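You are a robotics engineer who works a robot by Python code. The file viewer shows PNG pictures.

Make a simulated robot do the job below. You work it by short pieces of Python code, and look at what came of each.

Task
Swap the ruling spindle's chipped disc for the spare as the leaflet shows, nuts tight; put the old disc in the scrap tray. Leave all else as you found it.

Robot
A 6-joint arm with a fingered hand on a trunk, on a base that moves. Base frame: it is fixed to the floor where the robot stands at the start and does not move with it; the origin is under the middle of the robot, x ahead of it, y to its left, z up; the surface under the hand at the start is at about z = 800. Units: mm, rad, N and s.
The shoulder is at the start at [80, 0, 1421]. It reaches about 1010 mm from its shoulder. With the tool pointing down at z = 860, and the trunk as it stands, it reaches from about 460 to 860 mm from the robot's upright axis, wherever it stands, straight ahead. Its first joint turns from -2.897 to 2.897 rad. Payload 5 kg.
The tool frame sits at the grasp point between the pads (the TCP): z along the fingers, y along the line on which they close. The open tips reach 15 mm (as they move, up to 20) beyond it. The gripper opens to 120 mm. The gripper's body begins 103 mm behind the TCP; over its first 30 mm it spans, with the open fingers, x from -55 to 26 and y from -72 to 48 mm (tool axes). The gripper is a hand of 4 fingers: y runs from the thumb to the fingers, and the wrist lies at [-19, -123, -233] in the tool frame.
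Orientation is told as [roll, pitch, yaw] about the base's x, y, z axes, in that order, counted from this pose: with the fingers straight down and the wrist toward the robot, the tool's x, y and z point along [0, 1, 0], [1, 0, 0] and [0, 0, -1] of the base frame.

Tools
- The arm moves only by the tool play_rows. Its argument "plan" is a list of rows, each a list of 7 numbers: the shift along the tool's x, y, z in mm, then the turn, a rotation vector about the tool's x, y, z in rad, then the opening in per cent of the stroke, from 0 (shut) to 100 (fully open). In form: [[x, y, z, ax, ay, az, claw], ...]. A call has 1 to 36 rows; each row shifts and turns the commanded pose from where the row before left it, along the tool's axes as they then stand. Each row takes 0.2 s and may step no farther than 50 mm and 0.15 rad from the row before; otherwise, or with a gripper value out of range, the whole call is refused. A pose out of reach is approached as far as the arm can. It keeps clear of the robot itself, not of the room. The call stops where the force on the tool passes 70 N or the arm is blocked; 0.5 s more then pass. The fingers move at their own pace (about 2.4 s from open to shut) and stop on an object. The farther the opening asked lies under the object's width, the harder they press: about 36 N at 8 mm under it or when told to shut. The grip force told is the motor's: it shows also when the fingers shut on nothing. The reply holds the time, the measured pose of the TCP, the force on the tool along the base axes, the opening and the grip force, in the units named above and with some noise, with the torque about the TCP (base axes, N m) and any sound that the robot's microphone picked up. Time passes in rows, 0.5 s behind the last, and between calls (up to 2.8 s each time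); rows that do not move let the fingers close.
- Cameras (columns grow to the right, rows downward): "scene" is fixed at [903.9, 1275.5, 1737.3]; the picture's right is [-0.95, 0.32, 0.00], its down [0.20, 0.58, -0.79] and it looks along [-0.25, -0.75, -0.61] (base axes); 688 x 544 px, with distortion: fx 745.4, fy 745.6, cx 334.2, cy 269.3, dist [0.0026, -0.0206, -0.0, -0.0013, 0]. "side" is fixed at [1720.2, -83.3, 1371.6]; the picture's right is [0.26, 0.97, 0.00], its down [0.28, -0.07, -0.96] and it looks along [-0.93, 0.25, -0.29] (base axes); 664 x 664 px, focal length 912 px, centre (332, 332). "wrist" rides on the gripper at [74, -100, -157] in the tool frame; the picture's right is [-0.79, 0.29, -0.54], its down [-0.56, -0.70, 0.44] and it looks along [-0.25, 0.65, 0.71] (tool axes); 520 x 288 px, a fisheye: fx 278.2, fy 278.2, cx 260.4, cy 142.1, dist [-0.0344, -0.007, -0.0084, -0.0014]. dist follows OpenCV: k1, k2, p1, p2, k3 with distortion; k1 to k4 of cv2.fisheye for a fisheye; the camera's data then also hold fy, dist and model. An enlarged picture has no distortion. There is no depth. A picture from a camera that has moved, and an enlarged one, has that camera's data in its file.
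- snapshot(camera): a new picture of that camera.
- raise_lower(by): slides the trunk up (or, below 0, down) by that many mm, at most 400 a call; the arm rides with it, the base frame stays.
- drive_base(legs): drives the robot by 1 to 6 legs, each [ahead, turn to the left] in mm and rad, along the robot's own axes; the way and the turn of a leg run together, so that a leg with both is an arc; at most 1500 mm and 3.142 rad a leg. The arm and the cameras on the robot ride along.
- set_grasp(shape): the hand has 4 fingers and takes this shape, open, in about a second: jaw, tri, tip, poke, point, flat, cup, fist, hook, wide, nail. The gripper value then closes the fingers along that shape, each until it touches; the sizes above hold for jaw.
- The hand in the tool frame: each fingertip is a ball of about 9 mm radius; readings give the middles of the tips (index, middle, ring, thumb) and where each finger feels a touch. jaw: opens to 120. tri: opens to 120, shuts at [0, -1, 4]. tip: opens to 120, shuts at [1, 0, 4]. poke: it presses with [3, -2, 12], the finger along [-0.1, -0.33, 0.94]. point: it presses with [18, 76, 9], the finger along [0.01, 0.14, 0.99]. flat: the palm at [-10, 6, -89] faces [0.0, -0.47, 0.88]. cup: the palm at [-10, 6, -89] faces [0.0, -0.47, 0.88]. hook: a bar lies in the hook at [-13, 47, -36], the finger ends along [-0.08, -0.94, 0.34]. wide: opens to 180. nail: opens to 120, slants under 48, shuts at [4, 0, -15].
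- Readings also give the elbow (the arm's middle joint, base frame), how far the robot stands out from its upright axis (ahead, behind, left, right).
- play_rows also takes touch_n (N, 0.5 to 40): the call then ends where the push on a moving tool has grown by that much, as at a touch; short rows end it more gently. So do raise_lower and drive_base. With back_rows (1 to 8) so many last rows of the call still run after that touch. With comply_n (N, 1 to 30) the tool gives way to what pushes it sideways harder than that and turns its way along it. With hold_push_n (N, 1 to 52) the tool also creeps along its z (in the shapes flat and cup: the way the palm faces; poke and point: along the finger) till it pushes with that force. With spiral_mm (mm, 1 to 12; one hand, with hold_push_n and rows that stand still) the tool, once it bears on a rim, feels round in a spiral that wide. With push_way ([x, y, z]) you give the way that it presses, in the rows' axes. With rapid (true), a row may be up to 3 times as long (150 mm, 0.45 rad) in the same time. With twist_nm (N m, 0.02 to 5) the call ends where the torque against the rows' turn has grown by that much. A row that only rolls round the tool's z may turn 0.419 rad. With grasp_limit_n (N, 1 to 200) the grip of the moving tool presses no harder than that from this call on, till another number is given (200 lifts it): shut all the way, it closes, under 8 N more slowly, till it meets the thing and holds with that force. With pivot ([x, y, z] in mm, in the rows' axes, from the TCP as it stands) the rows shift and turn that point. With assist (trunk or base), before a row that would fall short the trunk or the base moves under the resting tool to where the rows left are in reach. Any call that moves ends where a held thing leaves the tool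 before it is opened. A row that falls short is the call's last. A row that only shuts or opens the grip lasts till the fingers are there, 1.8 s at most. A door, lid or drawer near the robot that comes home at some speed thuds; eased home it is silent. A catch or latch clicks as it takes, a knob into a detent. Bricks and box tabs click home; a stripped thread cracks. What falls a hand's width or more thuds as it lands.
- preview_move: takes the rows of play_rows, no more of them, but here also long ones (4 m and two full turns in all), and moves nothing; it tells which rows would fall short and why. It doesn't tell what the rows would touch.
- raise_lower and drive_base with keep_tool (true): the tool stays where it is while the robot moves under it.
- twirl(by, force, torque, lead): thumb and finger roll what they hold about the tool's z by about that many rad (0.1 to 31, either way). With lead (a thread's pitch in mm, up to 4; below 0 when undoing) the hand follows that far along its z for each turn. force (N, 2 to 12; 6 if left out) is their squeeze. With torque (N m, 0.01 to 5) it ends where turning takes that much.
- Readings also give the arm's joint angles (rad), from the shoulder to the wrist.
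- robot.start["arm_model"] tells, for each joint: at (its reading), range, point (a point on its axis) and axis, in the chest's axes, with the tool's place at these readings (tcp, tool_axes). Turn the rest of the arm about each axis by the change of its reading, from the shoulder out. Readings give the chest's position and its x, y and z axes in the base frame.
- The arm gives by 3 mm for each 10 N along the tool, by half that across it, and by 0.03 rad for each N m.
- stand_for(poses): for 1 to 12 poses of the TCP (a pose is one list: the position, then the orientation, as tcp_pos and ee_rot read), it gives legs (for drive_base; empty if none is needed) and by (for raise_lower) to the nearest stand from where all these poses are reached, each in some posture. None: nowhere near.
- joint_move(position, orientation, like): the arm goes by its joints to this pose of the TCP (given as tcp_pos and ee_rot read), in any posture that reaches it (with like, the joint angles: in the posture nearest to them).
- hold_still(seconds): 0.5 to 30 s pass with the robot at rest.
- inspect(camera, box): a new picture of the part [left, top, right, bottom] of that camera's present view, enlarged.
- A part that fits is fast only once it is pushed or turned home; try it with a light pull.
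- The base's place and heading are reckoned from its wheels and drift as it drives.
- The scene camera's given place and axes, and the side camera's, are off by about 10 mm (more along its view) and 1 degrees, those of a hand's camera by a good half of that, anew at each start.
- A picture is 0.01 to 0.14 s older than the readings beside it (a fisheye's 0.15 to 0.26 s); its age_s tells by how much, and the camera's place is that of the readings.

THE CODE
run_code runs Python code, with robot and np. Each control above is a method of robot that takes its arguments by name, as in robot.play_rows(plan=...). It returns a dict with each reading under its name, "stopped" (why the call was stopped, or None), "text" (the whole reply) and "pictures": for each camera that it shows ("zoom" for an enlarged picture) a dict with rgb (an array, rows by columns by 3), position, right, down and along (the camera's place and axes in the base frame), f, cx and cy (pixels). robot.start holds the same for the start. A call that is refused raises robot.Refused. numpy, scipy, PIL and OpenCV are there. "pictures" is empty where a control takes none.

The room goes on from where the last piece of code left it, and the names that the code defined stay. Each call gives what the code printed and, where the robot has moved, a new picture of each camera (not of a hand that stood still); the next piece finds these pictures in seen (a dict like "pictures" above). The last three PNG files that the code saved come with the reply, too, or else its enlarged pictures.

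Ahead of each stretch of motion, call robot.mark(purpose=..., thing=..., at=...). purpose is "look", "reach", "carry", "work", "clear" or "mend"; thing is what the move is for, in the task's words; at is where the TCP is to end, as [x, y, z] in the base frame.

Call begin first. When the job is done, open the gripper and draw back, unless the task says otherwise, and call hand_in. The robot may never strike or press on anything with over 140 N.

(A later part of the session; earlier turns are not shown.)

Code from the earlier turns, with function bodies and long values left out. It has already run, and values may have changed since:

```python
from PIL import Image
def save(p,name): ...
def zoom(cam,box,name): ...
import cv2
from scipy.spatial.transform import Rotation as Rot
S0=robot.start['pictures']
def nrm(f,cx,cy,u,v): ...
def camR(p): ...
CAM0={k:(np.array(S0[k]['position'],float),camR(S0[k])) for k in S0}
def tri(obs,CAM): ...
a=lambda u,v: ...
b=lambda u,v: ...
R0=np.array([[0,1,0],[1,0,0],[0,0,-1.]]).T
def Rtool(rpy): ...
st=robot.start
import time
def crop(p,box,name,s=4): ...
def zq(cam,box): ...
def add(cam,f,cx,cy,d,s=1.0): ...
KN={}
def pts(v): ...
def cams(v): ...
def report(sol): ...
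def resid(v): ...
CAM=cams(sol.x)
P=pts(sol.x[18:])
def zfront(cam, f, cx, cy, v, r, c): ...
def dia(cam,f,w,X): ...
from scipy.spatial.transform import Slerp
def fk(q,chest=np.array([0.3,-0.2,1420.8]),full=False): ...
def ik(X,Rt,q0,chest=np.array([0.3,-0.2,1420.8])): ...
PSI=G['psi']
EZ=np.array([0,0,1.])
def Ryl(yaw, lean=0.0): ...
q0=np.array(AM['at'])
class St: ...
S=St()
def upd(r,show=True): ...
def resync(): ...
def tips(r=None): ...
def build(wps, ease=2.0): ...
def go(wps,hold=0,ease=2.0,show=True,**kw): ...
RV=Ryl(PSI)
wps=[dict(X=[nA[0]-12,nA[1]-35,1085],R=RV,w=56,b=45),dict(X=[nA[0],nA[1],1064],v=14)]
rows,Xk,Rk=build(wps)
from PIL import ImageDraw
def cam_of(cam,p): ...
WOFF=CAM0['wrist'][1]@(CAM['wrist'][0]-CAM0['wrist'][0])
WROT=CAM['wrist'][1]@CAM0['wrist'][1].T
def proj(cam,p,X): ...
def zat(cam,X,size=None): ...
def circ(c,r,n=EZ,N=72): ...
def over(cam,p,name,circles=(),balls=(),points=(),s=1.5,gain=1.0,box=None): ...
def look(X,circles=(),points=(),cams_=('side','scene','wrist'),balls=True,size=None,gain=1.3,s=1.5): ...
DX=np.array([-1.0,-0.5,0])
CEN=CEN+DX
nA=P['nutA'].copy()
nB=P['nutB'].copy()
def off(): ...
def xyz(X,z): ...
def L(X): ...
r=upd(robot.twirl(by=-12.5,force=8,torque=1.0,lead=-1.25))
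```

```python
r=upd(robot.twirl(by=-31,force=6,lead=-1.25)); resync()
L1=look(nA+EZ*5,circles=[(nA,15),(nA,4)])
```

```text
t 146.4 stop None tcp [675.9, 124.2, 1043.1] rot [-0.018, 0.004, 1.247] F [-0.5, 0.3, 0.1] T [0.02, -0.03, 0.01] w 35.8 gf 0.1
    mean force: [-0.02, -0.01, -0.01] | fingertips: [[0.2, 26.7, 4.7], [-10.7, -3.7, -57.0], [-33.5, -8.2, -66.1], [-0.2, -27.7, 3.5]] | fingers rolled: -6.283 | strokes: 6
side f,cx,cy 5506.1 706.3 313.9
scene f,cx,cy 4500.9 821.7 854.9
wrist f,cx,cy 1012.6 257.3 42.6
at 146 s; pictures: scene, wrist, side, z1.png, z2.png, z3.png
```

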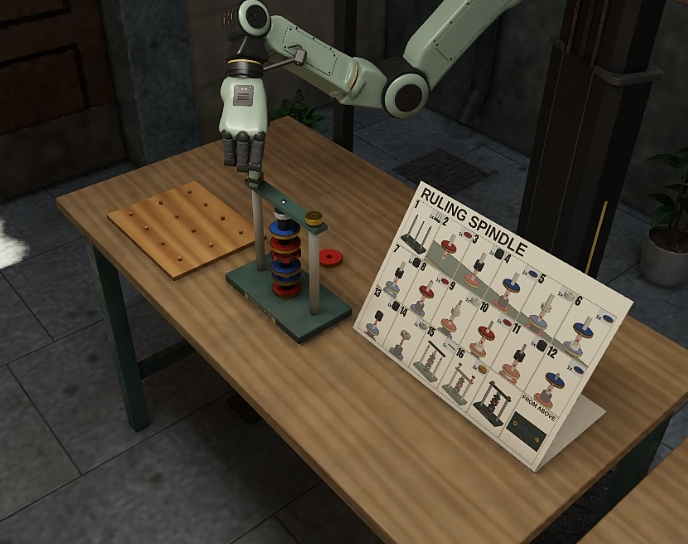

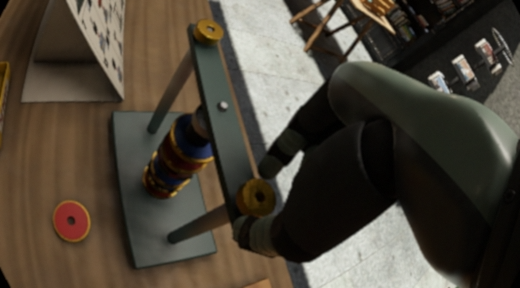

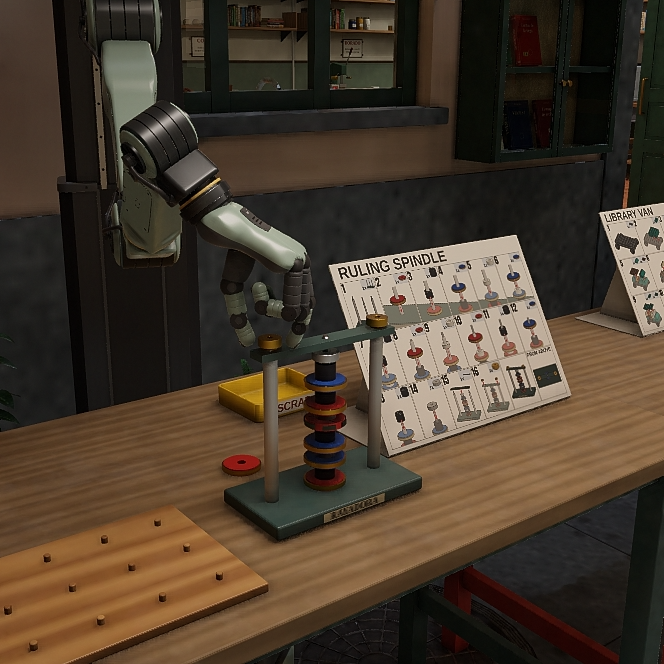

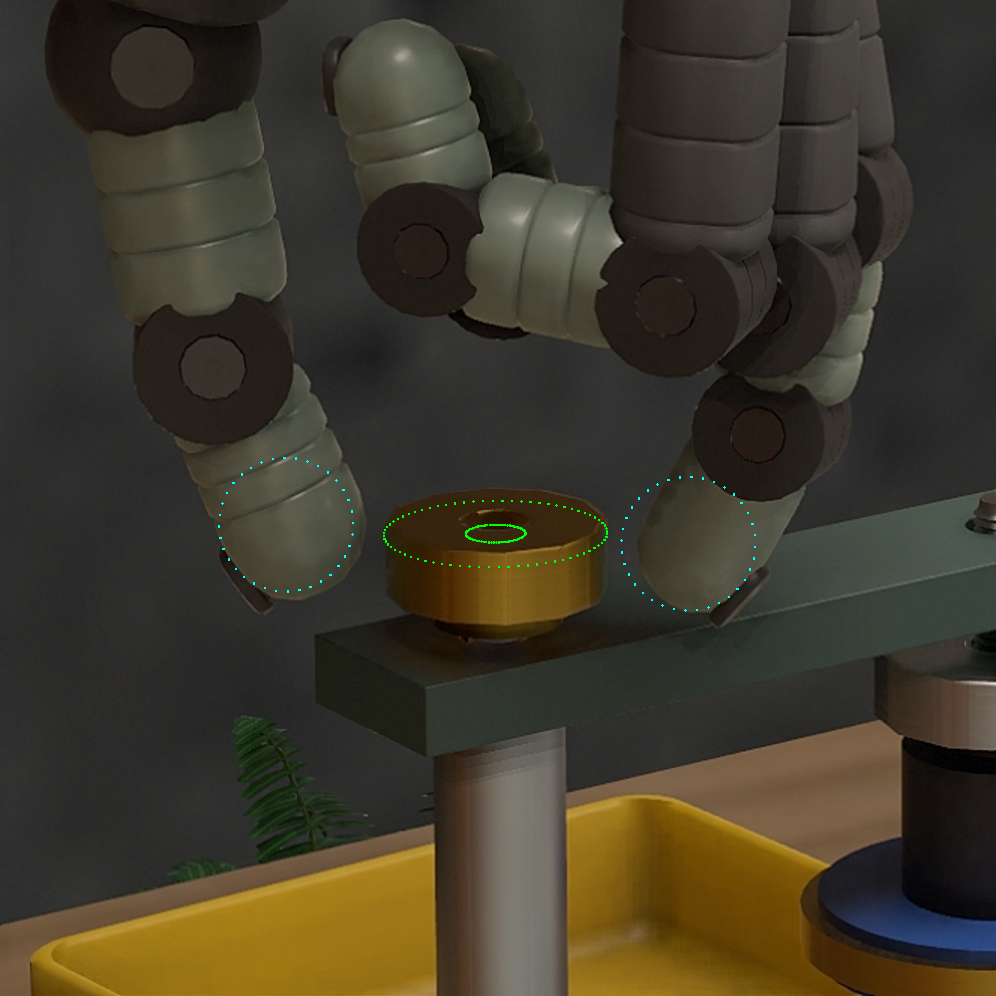

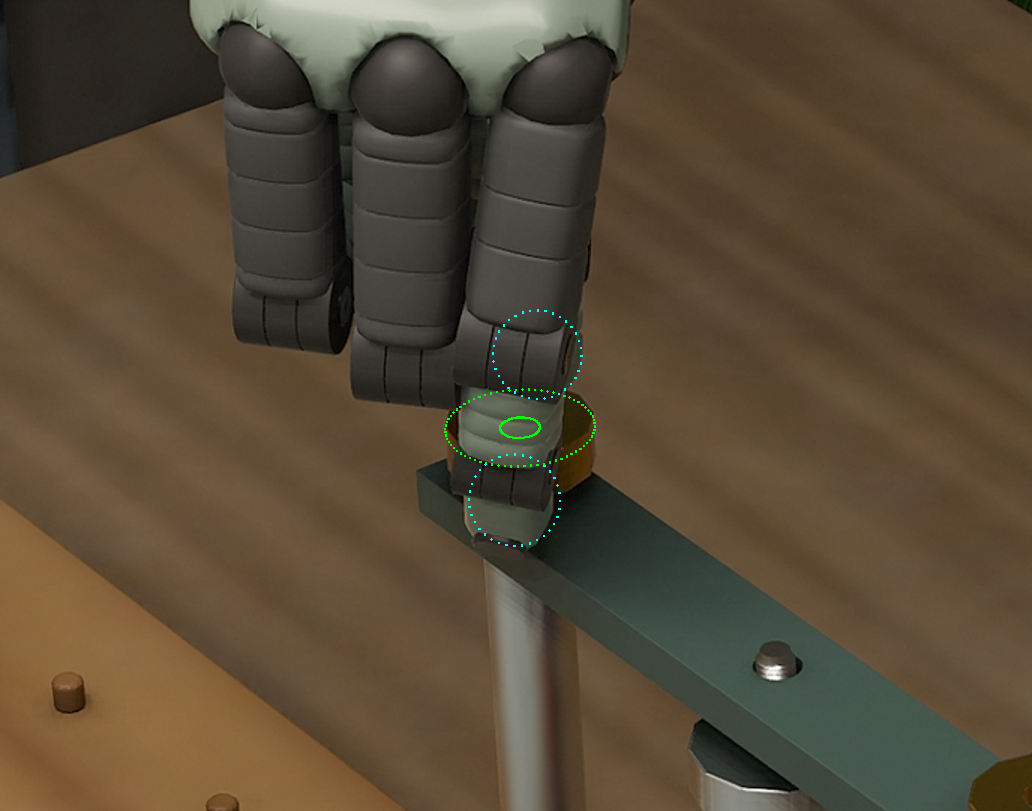

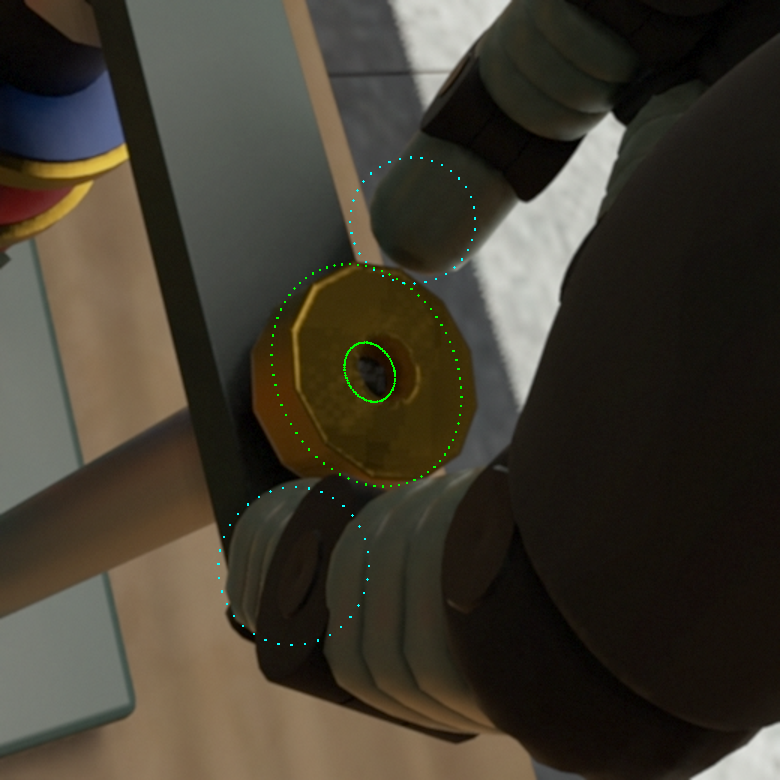

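```python
def profile(c,r,z0,z1,cam='side',hw=4,p=None):
    # colour along the camera-facing side of an upright cylinder
    p=p or zat(cam,xyz(c,(z0+z1)/2)); C,R=CAM[cam]; h=C[:2]-c[:2]; h/=np.linalg.norm(h); t=np.array([-h[1],h[0]])
    zs=np.arange(z0,z1,.1); acc=0; offs=np.linspace(-hw,hw,9)
    for o in offs:
        xy=c[:2]+h*np.sqrt(r*r-o*o)+t*o; uv=proj(cam,p,np.c_[np.tile(xy,(len(zs),1)),zs])-.5
        acc=acc+cv2.remap(p['rgb'].astype(np.float32),uv[:,0:1].astype(np.float32),uv[:,1:2].astype(np.float32),cv2.INTER_LINEAR)[:,0]
    return zs,acc/len(offs)
def brass_mid(c):
    zs,col=profile(c,14.7,1020,1065); y=col[:,0]-col[:,2]
    k=np.r_[-np.ones(15),np.ones(15)]/15; g=np.convolve(y,-k,'same')
    sc_=g[:-97]-g[97:]; i=np.argmax(sc_[20:-20])+20
    return zs[i]+4.85
print('nut mid',brass_mid(nA))
for i in range(5):
    t0=time.time(); r=upd(robot.twirl(by=-31,force=6,lead=-1.25)); resync()
    m=brass_mid(nA); print('  nut mid',round(m,1),'tips z',tips()[[0,3],2],'wall',round(time.time()-t0,1))
    if r['stopped'] or r['gripper_force']>1 or abs(tips()[[0,3],2].mean()-m)>4.5: break
L1=look(nA+EZ*10,circles=[(nA,15),(nA,4)])
```

```text
nut mid 1036.5500000000025
t 221.1 stop None tcp [676.4, 124.7, 1047.2] rot [-0.025, -0.012, 1.171] F [-0.7, -1.1, -0.2] T [0.02, -0.03, 0.02] w 29.4 gf 0.1
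    mean force: [0.0, -0.03, -0.19] | fingertips: [[0.2, 25.9, 5.3], [-11.3, -4.0, -55.4], [-33.5, -8.2, -66.1], [-0.3, -26.6, 4.7]] | fingers rolled: -6.213 | strokes: 7
  nut mid 1037.9 tips z [1042.21 1042.19] wall 229.0
t 292.7 stop the grip shut on nothing tcp [675.7, 126.2, 1059.5] rot [-0.039, -0.017, 1.359] F [0.5, -0.6, 2.5] T [0.01, 0.03, -0.01] w 1.8 gf 4.4
    fingertips: [[1.7, 9.4, 5.1], [-11.8, -4.0, -56.9], [-32.3, -7.7, -67.9], [-0.4, -13.0, 3.9]] | touch: [[5.2, 11.9, 15.9], -, -, [1.6, -15.2, 15.4]] | fingers rolled: -8.552 | strokes: 6 | stopped: the grip shut on nothing
  nut mid 1039.5 tips z [1054.5 1055.4] wall 227.5
side f,cx,cy 5506.1 706.3 338.0
scene f,cx,cy 4500.9 821.7 873.0
wrist f,cx,cy 1004.0 290.9 22.5
at 293 s; pictures: scene, wrist, side, z1.png, z2.png, z3.png
```

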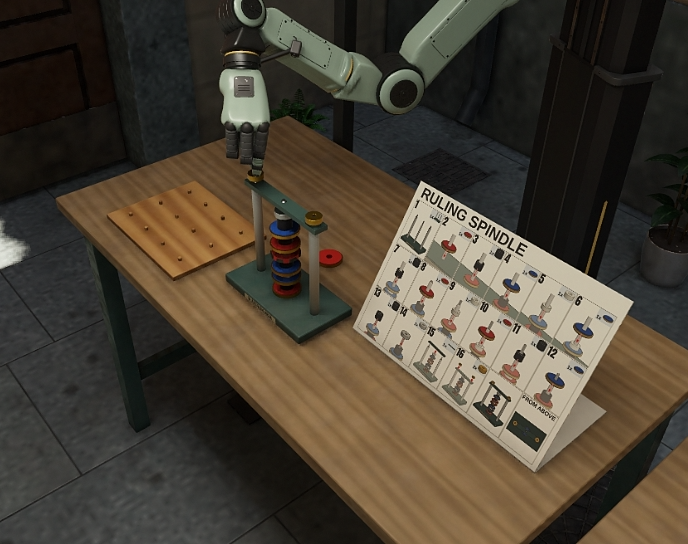

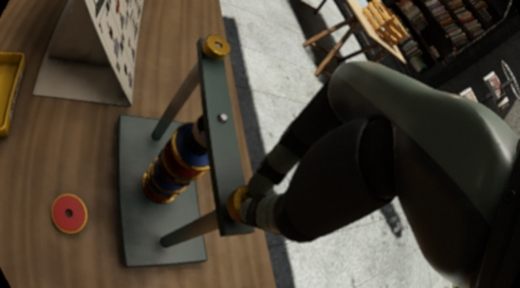

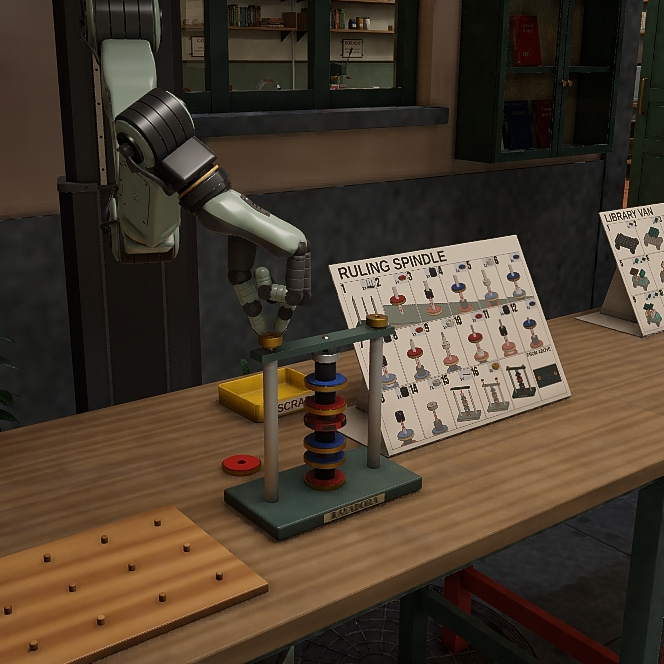

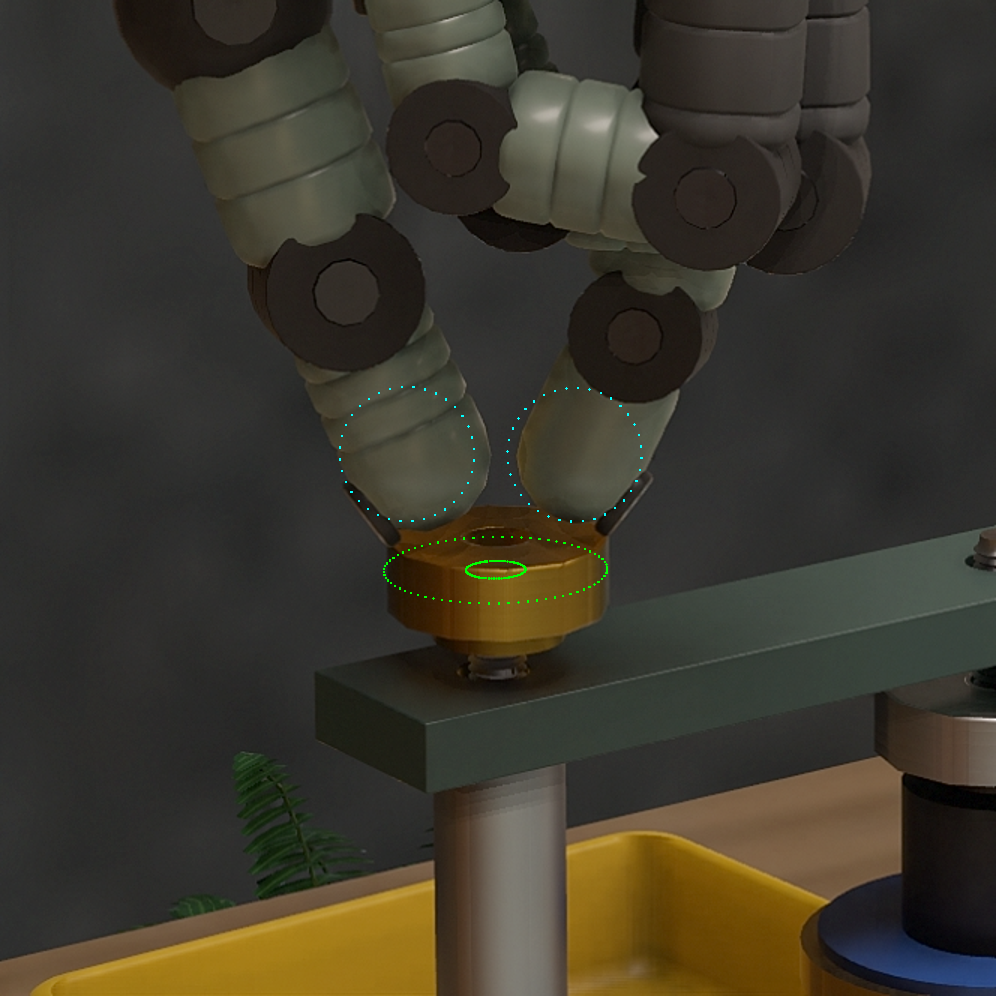

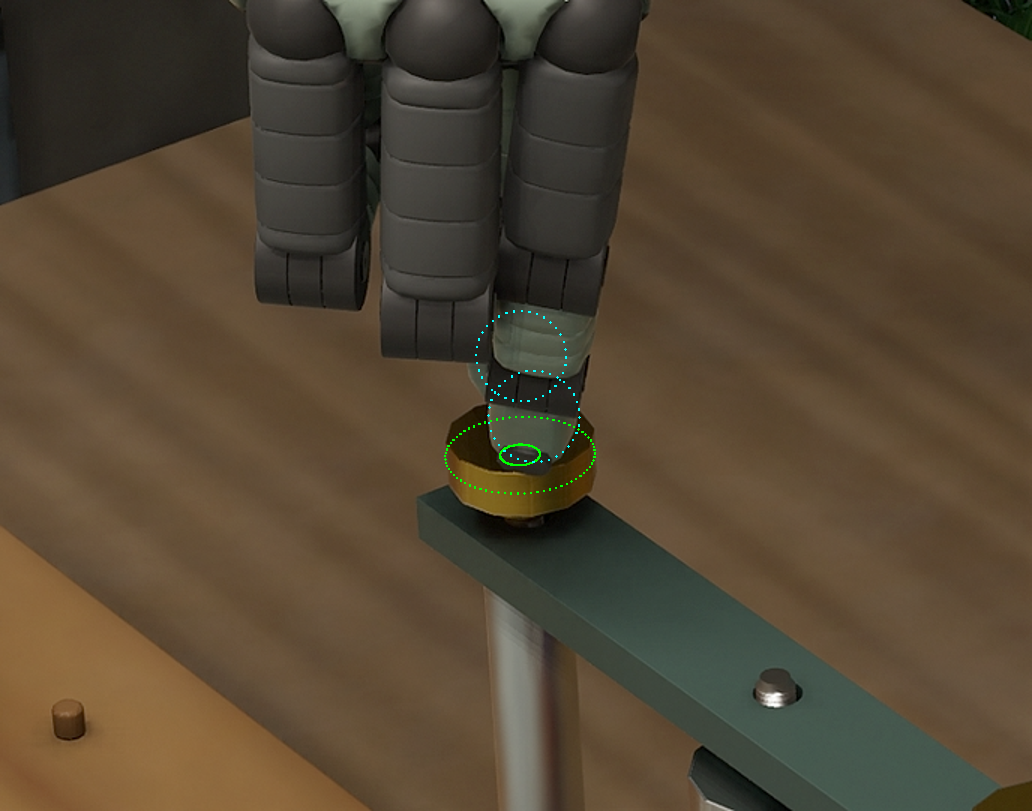

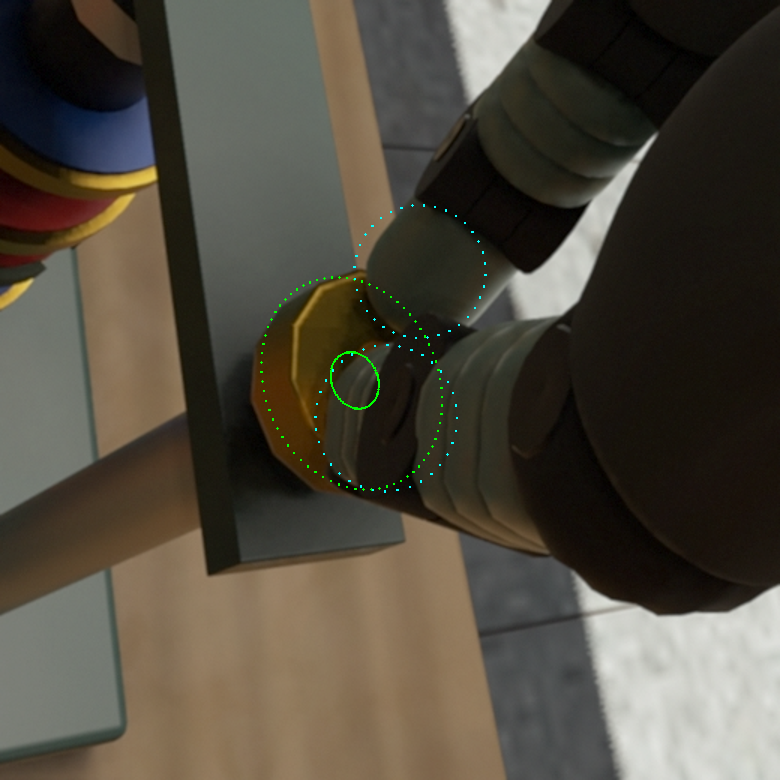

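```python
for i in range(4):
    r=robot.snapshot(camera='side'); print({k:r[k] for k in r if k not in('pictures','text')})
print(fk(S.r['joint angles'])[0], Rot.from_matrix(fk(S.r['joint angles'])[1]@R0.T).as_euler('xyz')*1000)
# leaflet corners
a=lambda u,v:('scene',nrm(1343.9,57.8,170,u,v)); b=lambda u,v:('side',nrm(2329.5,30.6,298.8,u,v))
for n,o in dict(TL=[a(214,11),b(21,128)],TR=[a(599,229),b(500,51)],BL=[a(92,275),b(176,613)],BR=[a(419,533),b(640,462)]).items(): print(n,*tri(o,CAM))
for X in (xyz(nA,1045),xyz(nB,1045),xyz(CEN,1010),xyz(CEN,1045)):
    print(X)
    q=q0
    for yaw in np.arange(-1.2,2.0,.4):
        q,e=ik(X,Ryl(yaw),q); print('  ',round(yaw,1),q,round(e,1))
```

```text
{'stopped': None, 'taken': ''}
{'stopped': None, 'taken': ''}
{'stopped': None, 'taken': ''}
{'stopped': None, 'taken': ''}
[ 675.69  125.26 1059.33] [ -36.91  -18.52 1355.67]
TL [ 414.65  269.21 1065.38] [0.88978096420711, 0.8897809642074198]
TR [ 255.52  658.58 1065.41] [0.5560258799682861, 0.5560258799682982]
BL [551.98 326.51 806.59] [0.42750648573999517, 0.4275064857399974]
BR [394.26 712.88 806.  ] [0.6262759944360297, 0.626275994435883]
[ 677.25  124.58 1045.  ]
   -1.2 [-0.41  0.64  0.    1.5  -0.74 -2.01  1.22] 13.7
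   -0.8 [-0.38  0.55  0.    1.7  -0.63 -1.9   0.87] 0.0
   -0.4 [-0.31  0.48  0.    1.83 -0.41 -1.77  0.52] 0.0
   0.0 [-0.22  0.45  0.    1.88 -0.13 -1.7   0.16] 0.0
   0.4 [-0.12  0.47  0.    1.85  0.17 -1.69 -0.21] 0.0
   0.8 [-0.04  0.53  0.    1.73  0.43 -1.75 -0.56] 0.0
   1.2 [-0.01  0.63  0.    1.56  0.62 -1.85 -0.91] 0.0
   1.6 [-0.    0.74  0.    1.33  0.72 -1.98 -1.27] 0.0
[ 613.76  282.16 1045.  ]
   -1.2 [-0.69  0.7   0.    1.32 -0.76 -2.01  1.51] 51.4
   -0.8 [-0.69  0.61  0.    1.59 -0.73 -2.01  1.1 ] 2.7
   -0.4 [-0.65  0.52  0.    1.76 -0.58 -1.87  0.76] 0.0
   0.0 [-0.57  0.46  0.    1.87 -0.34 -1.75  0.41] 0.0
   0.4 [-0.47  0.44  0.    1.9  -0.04 -1.7   0.05] 0.0
   0.8 [-0.37  0.47  0.    1.84  0.25 -1.71 -0.31] 0.0
   1.2 [-0.31  0.55  0.    1.71  0.5  -1.79 -0.67] 0.0
   1.6 [-0.28  0.65  0.    1.52  0.66 -1.9  -1.01] 0.0
[ 645.51  203.37 1010.  ]
   -1.2 [-0.55  0.63  0.    1.41 -0.73 -2.01  1.4 ] 17.5
   -0.8 [-0.54  0.52  0.    1.63 -0.67 -1.9   1.03] 0.0
   -0.4 [-0.48  0.44  0.    1.78 -0.49 -1.75  0.68] 0.0
   0.0 [-0.39  0.39  0.    1.86 -0.23 -1.64  0.3 ] 0.0
   0.4 [-0.29  0.39  0.    1.86  0.07 -1.61 -0.08] 0.0
   0.8 [-0.2   0.44  0.    1.77  0.35 -1.65 -0.47] 0.0
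   1.2 [-0.15  0.53  0.    1.62  0.56 -1.76 -0.83] 0.0
   1.6 [-0.14  0.64  0.    1.41  0.68 -1.89 -1.18] 0.0
[ 645.51  203.37 1045.  ]
   -1.2 [-0.55  0.65  0.    1.45 -0.76 -2.01  1.35] 35.5
   -0.8 [-0.54  0.57  0.    1.67 -0.69 -1.97  0.98] 0.0
   -0.4 [-0.48  0.48  0.    1.82 -0.5  -1.83  0.63] 0.0
   0.0 [-0.39  0.44  0.    1.9  -0.24 -1.73  0.28] 0.0
   0.4 [-0.29  0.44  0.    1.9   0.07 -1.7  -0.08] 0.0
   0.8 [-0.2   0.49  0.    1.81  0.35 -1.74 -0.44] 0.0
   1.2 [-0.15  0.57  0.    1.66  0.57 -1.83 -0.79] 0.0
   1.6 [-0.14  0.68  0.    1.46  0.7  -1.95 -1.13] 0.0
at 293 s; pictures: none, as the robot has not moved
```

```python
def meas():
    x,r=fk(S.r['joint angles'],np.array(S.r['chest position']))
    return S.Xm,S.Rm,x,r
S.X=np.array([675.7,125.8,1058.8]); S.R=Rtool([-.038,-.018,1.357]); S.open=1.5
Y0,Y1=-0.70,-0.70+2*np.pi/3
robot.mark(purpose='mend',thing='brass nut on the right post',at=L(xyz(nA,1043.8)))
r=go([dict(X=xyz(nA,1062),R=Ryl(1.1),w=12,b=2),dict(X=xyz(nA,1060),R=Ryl(0.2),w=39,b=4),dict(X=xyz(nA,1043.8),R=Ryl(Y0),w=39)])
print(meas()[2])
L1=look(nA+EZ*10,circles=[(xyz(nA,1044.5),15)])
```

```text
t 296.9 stop None tcp [677.6, 124.3, 1043.8] rot [0.002, -0.001, -0.704] F [-0.1, -0.3, -0.2] T [-0.02, -0.02, 0.02] w 36.1 gf 0.1
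    fingertips: [[1.0, 29.0, 5.5], [-11.0, -4.5, -56.0], [-33.1, -8.4, -65.1], [-0.8, -28.9, 4.4]] | joints allow a turn about the tool's z of: [0.349, -2.269]
    rows 19 cmd [ 677.25  124.58 1043.8 ] meas-cmd [ 0.35 -0.28  0.  ] drot [ 0.88 -2.06 -4.  ]
[ 677.53  124.36 1044.08]
side f,cx,cy 5506.1 706.3 338.0
scene f,cx,cy 4500.9 821.7 873.0
wrist f,cx,cy 1013.6 232.1 45.7
at 297 s; pictures: scene, wrist, side, z1.png, z2.png, z3.png
```

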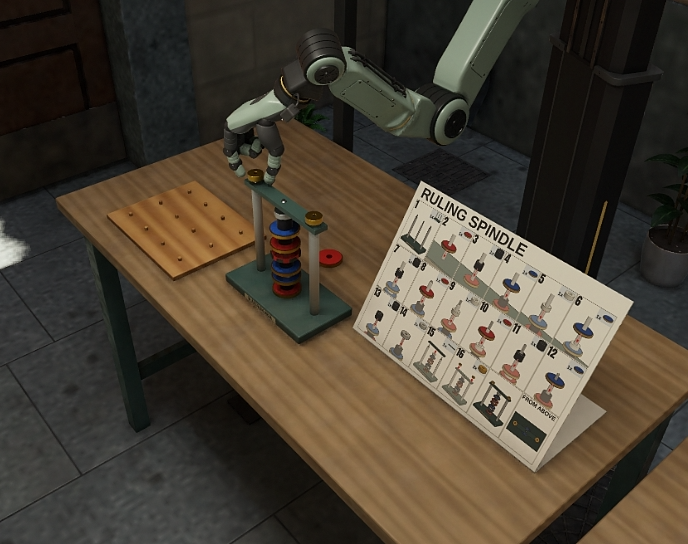

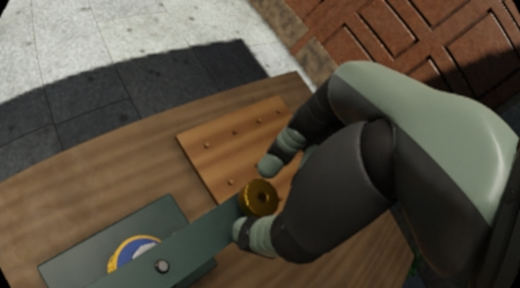

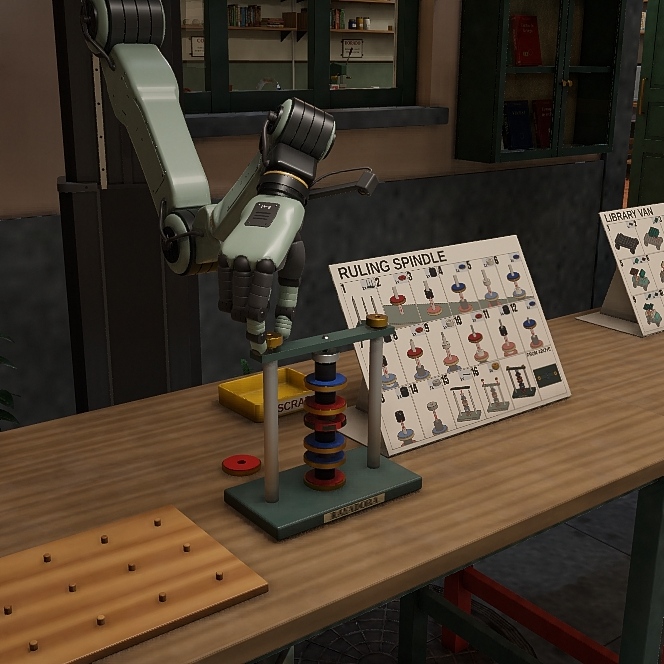

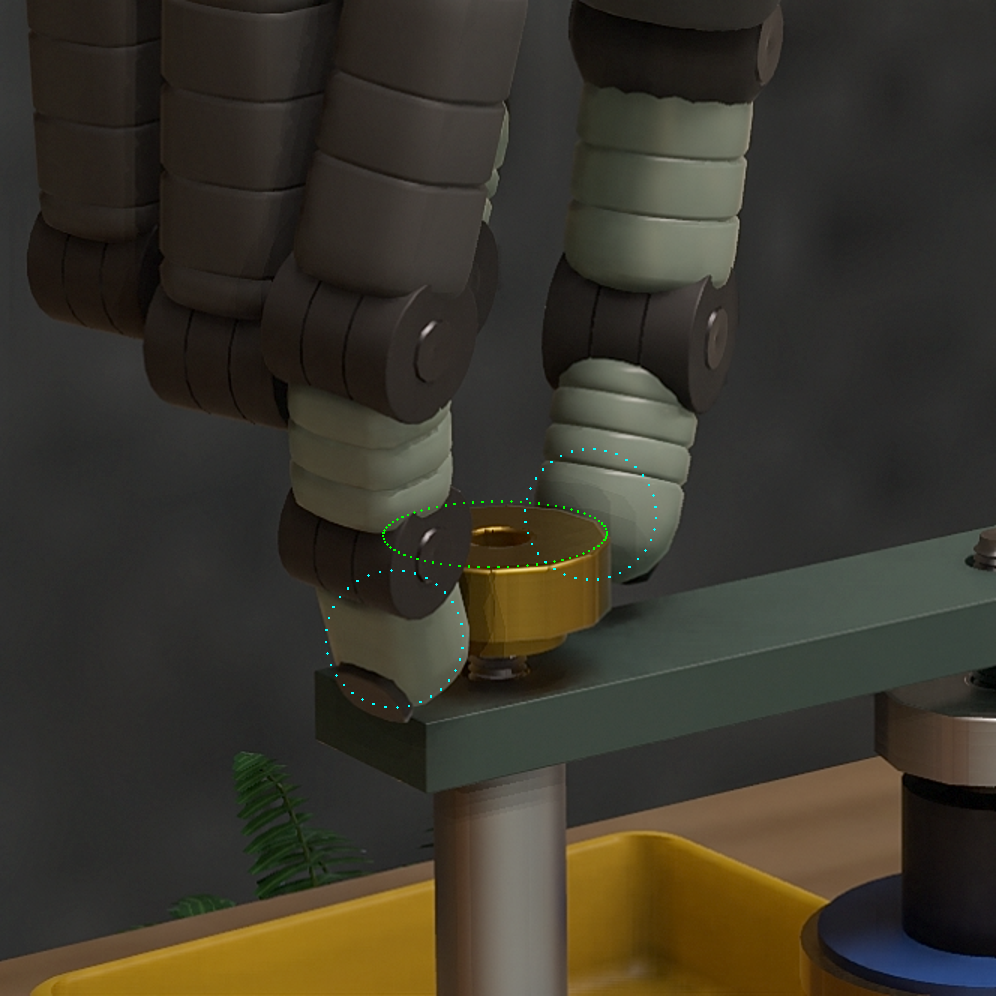

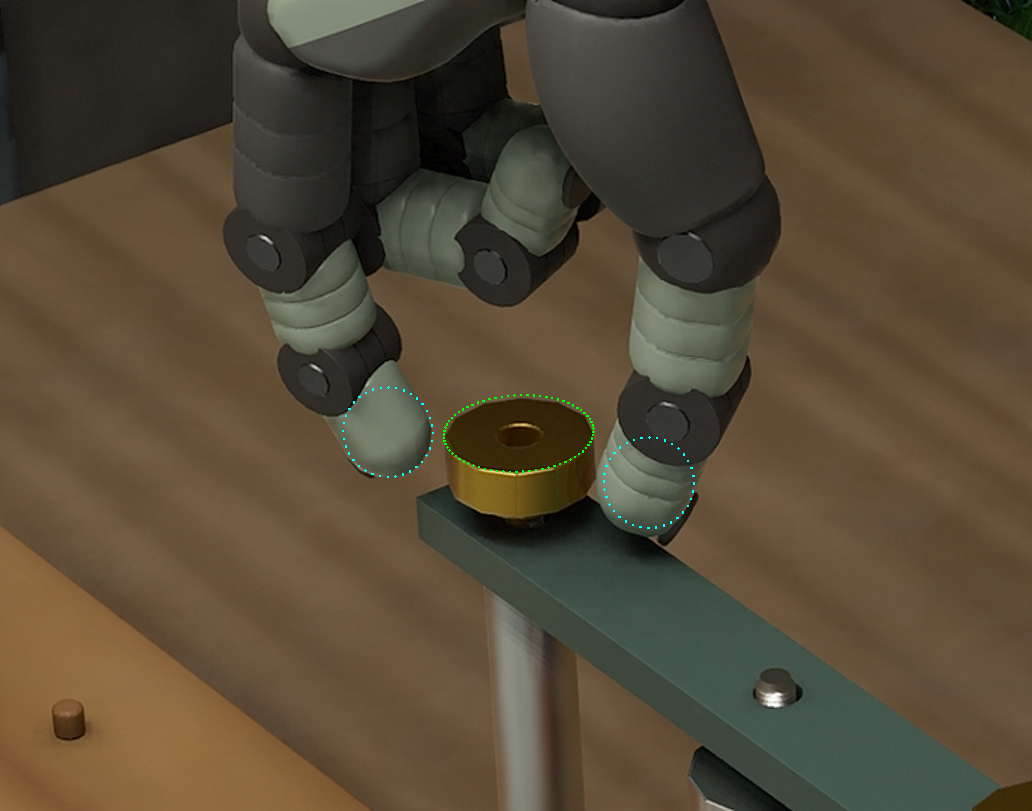

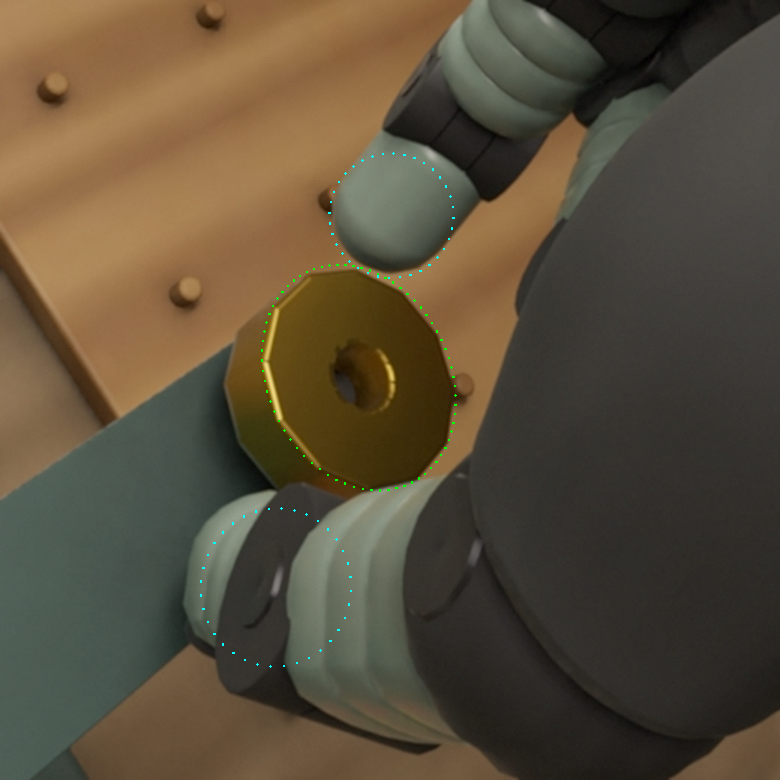

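```python
ST=2*np.pi/3; PITCH=1.25
def prof(n):
    w=np.ones(n); w[0]=w[-1]=.4; 
    if n>5: w[1]=w[-2]=.85
    return w/w.sum()
def roll_rows(dyaw,dz,claw,n):
    return [[0,0,float(-dz*k),0,0,float(-dyaw*k),float(claw)] for k in prof(n)]
def play(rows,show=True,**kw):
    X=S.X.copy(); R=S.R.copy()
    for w in rows:
        X=X+R@np.array(w[:3]); R=R@Rot.from_rotvec(w[3:6]).as_matrix()
    r=upd(robot.play_rows(plan=[[float(v) for v in w] for w in rows],**kw),show); S.open=rows[-1][6]
    if r['stopped'] or kw.get('hold_push_n') or kw.get('comply_n'): resync()
    else: S.X=X; S.R=R
    return r
def still(c,n=1): return [[0,0,0,0,0,0,c]]*n
CL=25/1.2; OP=39/1.2
robot.mark(purpose='work',thing='brass nut on the right post',at=L(xyz(nA,1049)))
t0=time.time()
r=play(still(CL)+roll_rows(ST,PITCH/3,CL,10),grasp_limit_n=8)
print(time.time()-t0,'nut mid',brass_mid(nA),S.X)
L1=look(nA+EZ*10,circles=[(xyz(nA,1044.5),15)],cams_=('side',))
```

```text
t 299.8 stop None tcp [677.3, 124.8, 1044.0] rot [0.002, -0.006, 1.396] F [-1.4, -0.4, 0.2] T [0.03, 0.03, 0.0] w 26.2 gf 8.2
    fingertips: [[1.2, 20.0, 4.9], [-11.1, -4.7, -62.8], [-33.2, -7.2, -72.3], [1.4, -22.7, 3.3]] | touch: [[1.4, 13.7, 5.0], -, -, [1.0, -15.0, 3.2]] | joints allow a turn about the tool's z of: [2.443, -0.175]
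12.367002964019775 nut mid 1039.1500000000033 [ 677.25  124.58 1044.22]
side f,cx,cy 5506.1 706.3 338.0
at 300 s; pictures: scene, wrist, side, z1.png
```

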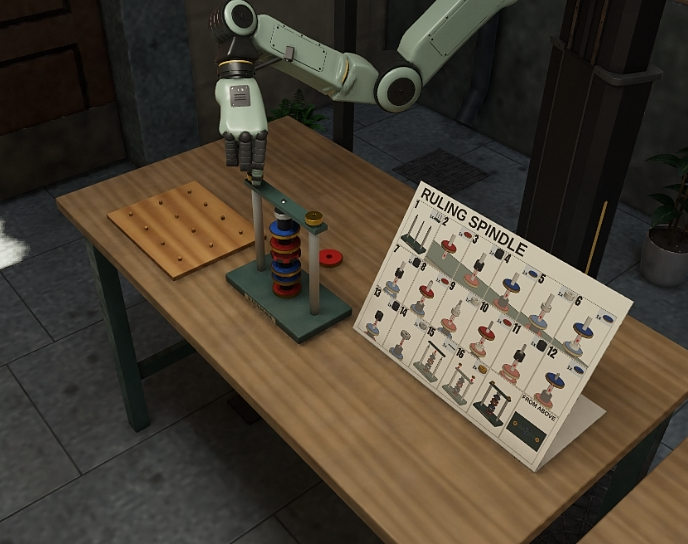

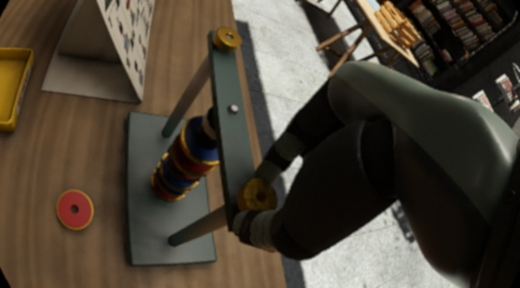

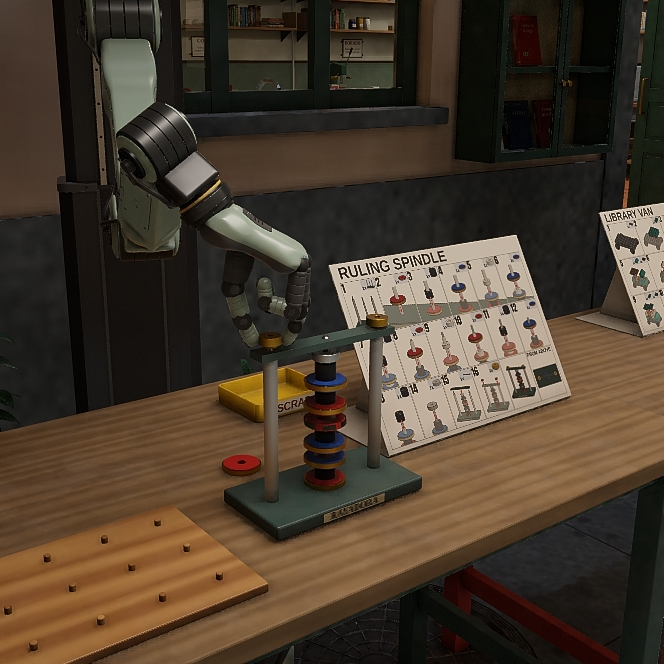

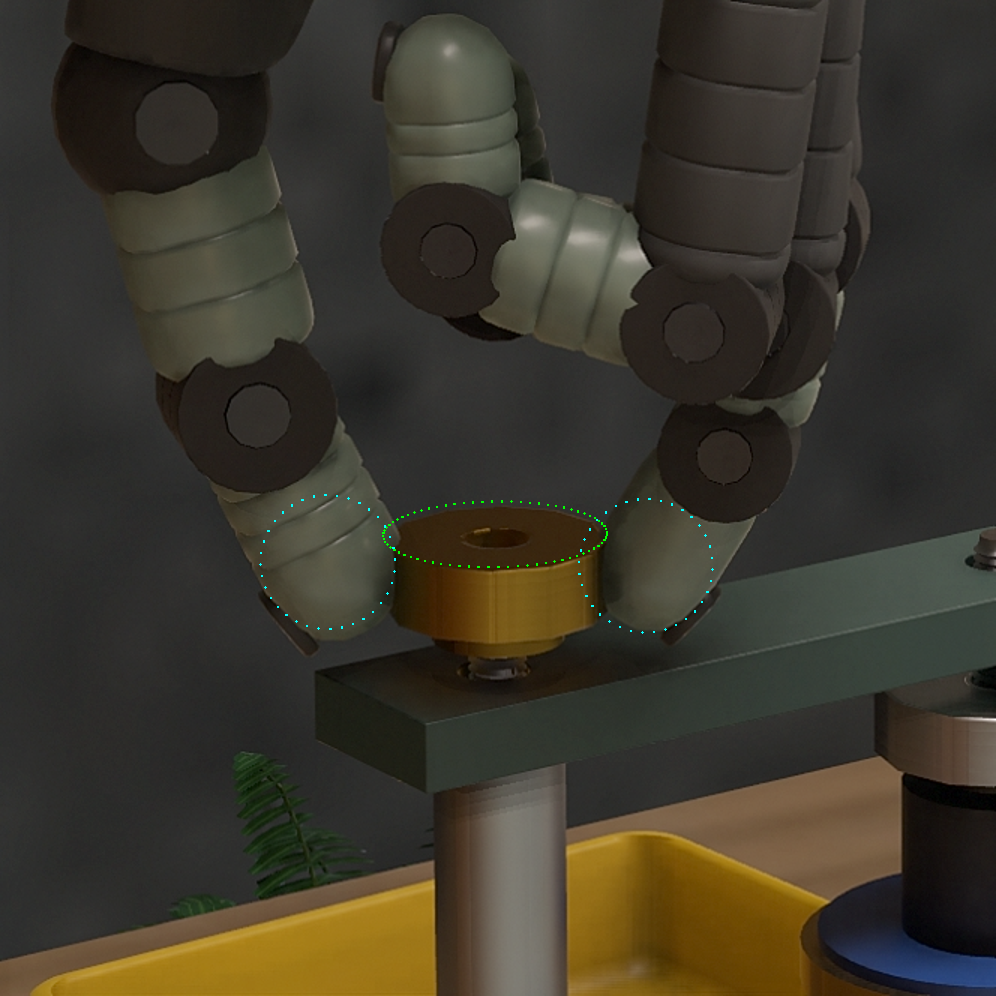

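```python
robot.mark(purpose='carry',thing='brass nut from the right post',at=L(xyz(nA,1058)))
r=play([[0,0,-1.5,0,0,0,CL],[0,0,-2,0,0,0,CL],[0,0,-3,0,0,0,CL],[0,0,-4,0,0,0,CL],[0,0,-3.5,0,0,0,CL]],touch_n=4)
print('nut mid',brass_mid(nA),S.X)
L1=look(nA+EZ*10,circles=[(xyz(nA,1044.5),15)],cams_=('side','scene'))
```

```text
t 301.3 stop None tcp [677.7, 125.2, 1058.7] rot [0.004, -0.002, 1.392] F [-0.3, -1.3, -0.8] T [-0.01, 0.04, -0.02] w 22.9 gf 3.3
    fingertips: [[1.2, 20.0, 4.9], [-12.0, -3.3, -63.5], [-33.2, -7.2, -72.3], [0.1, -23.1, 3.4]] | touch: [[0.7, 12.7, 5.4], -, -, [0.3, -14.5, 4.0]] | joints allow a turn about the tool's z of: [2.443, -0.175]
nut mid 1051.650000000006 [ 677.25  124.58 1058.22]
side f,cx,cy 5506.1 706.3 338.0
scene f,cx,cy 4500.9 821.7 873.0
at 301 s; pictures: scene, wrist, side, z1.png, z2.png
```

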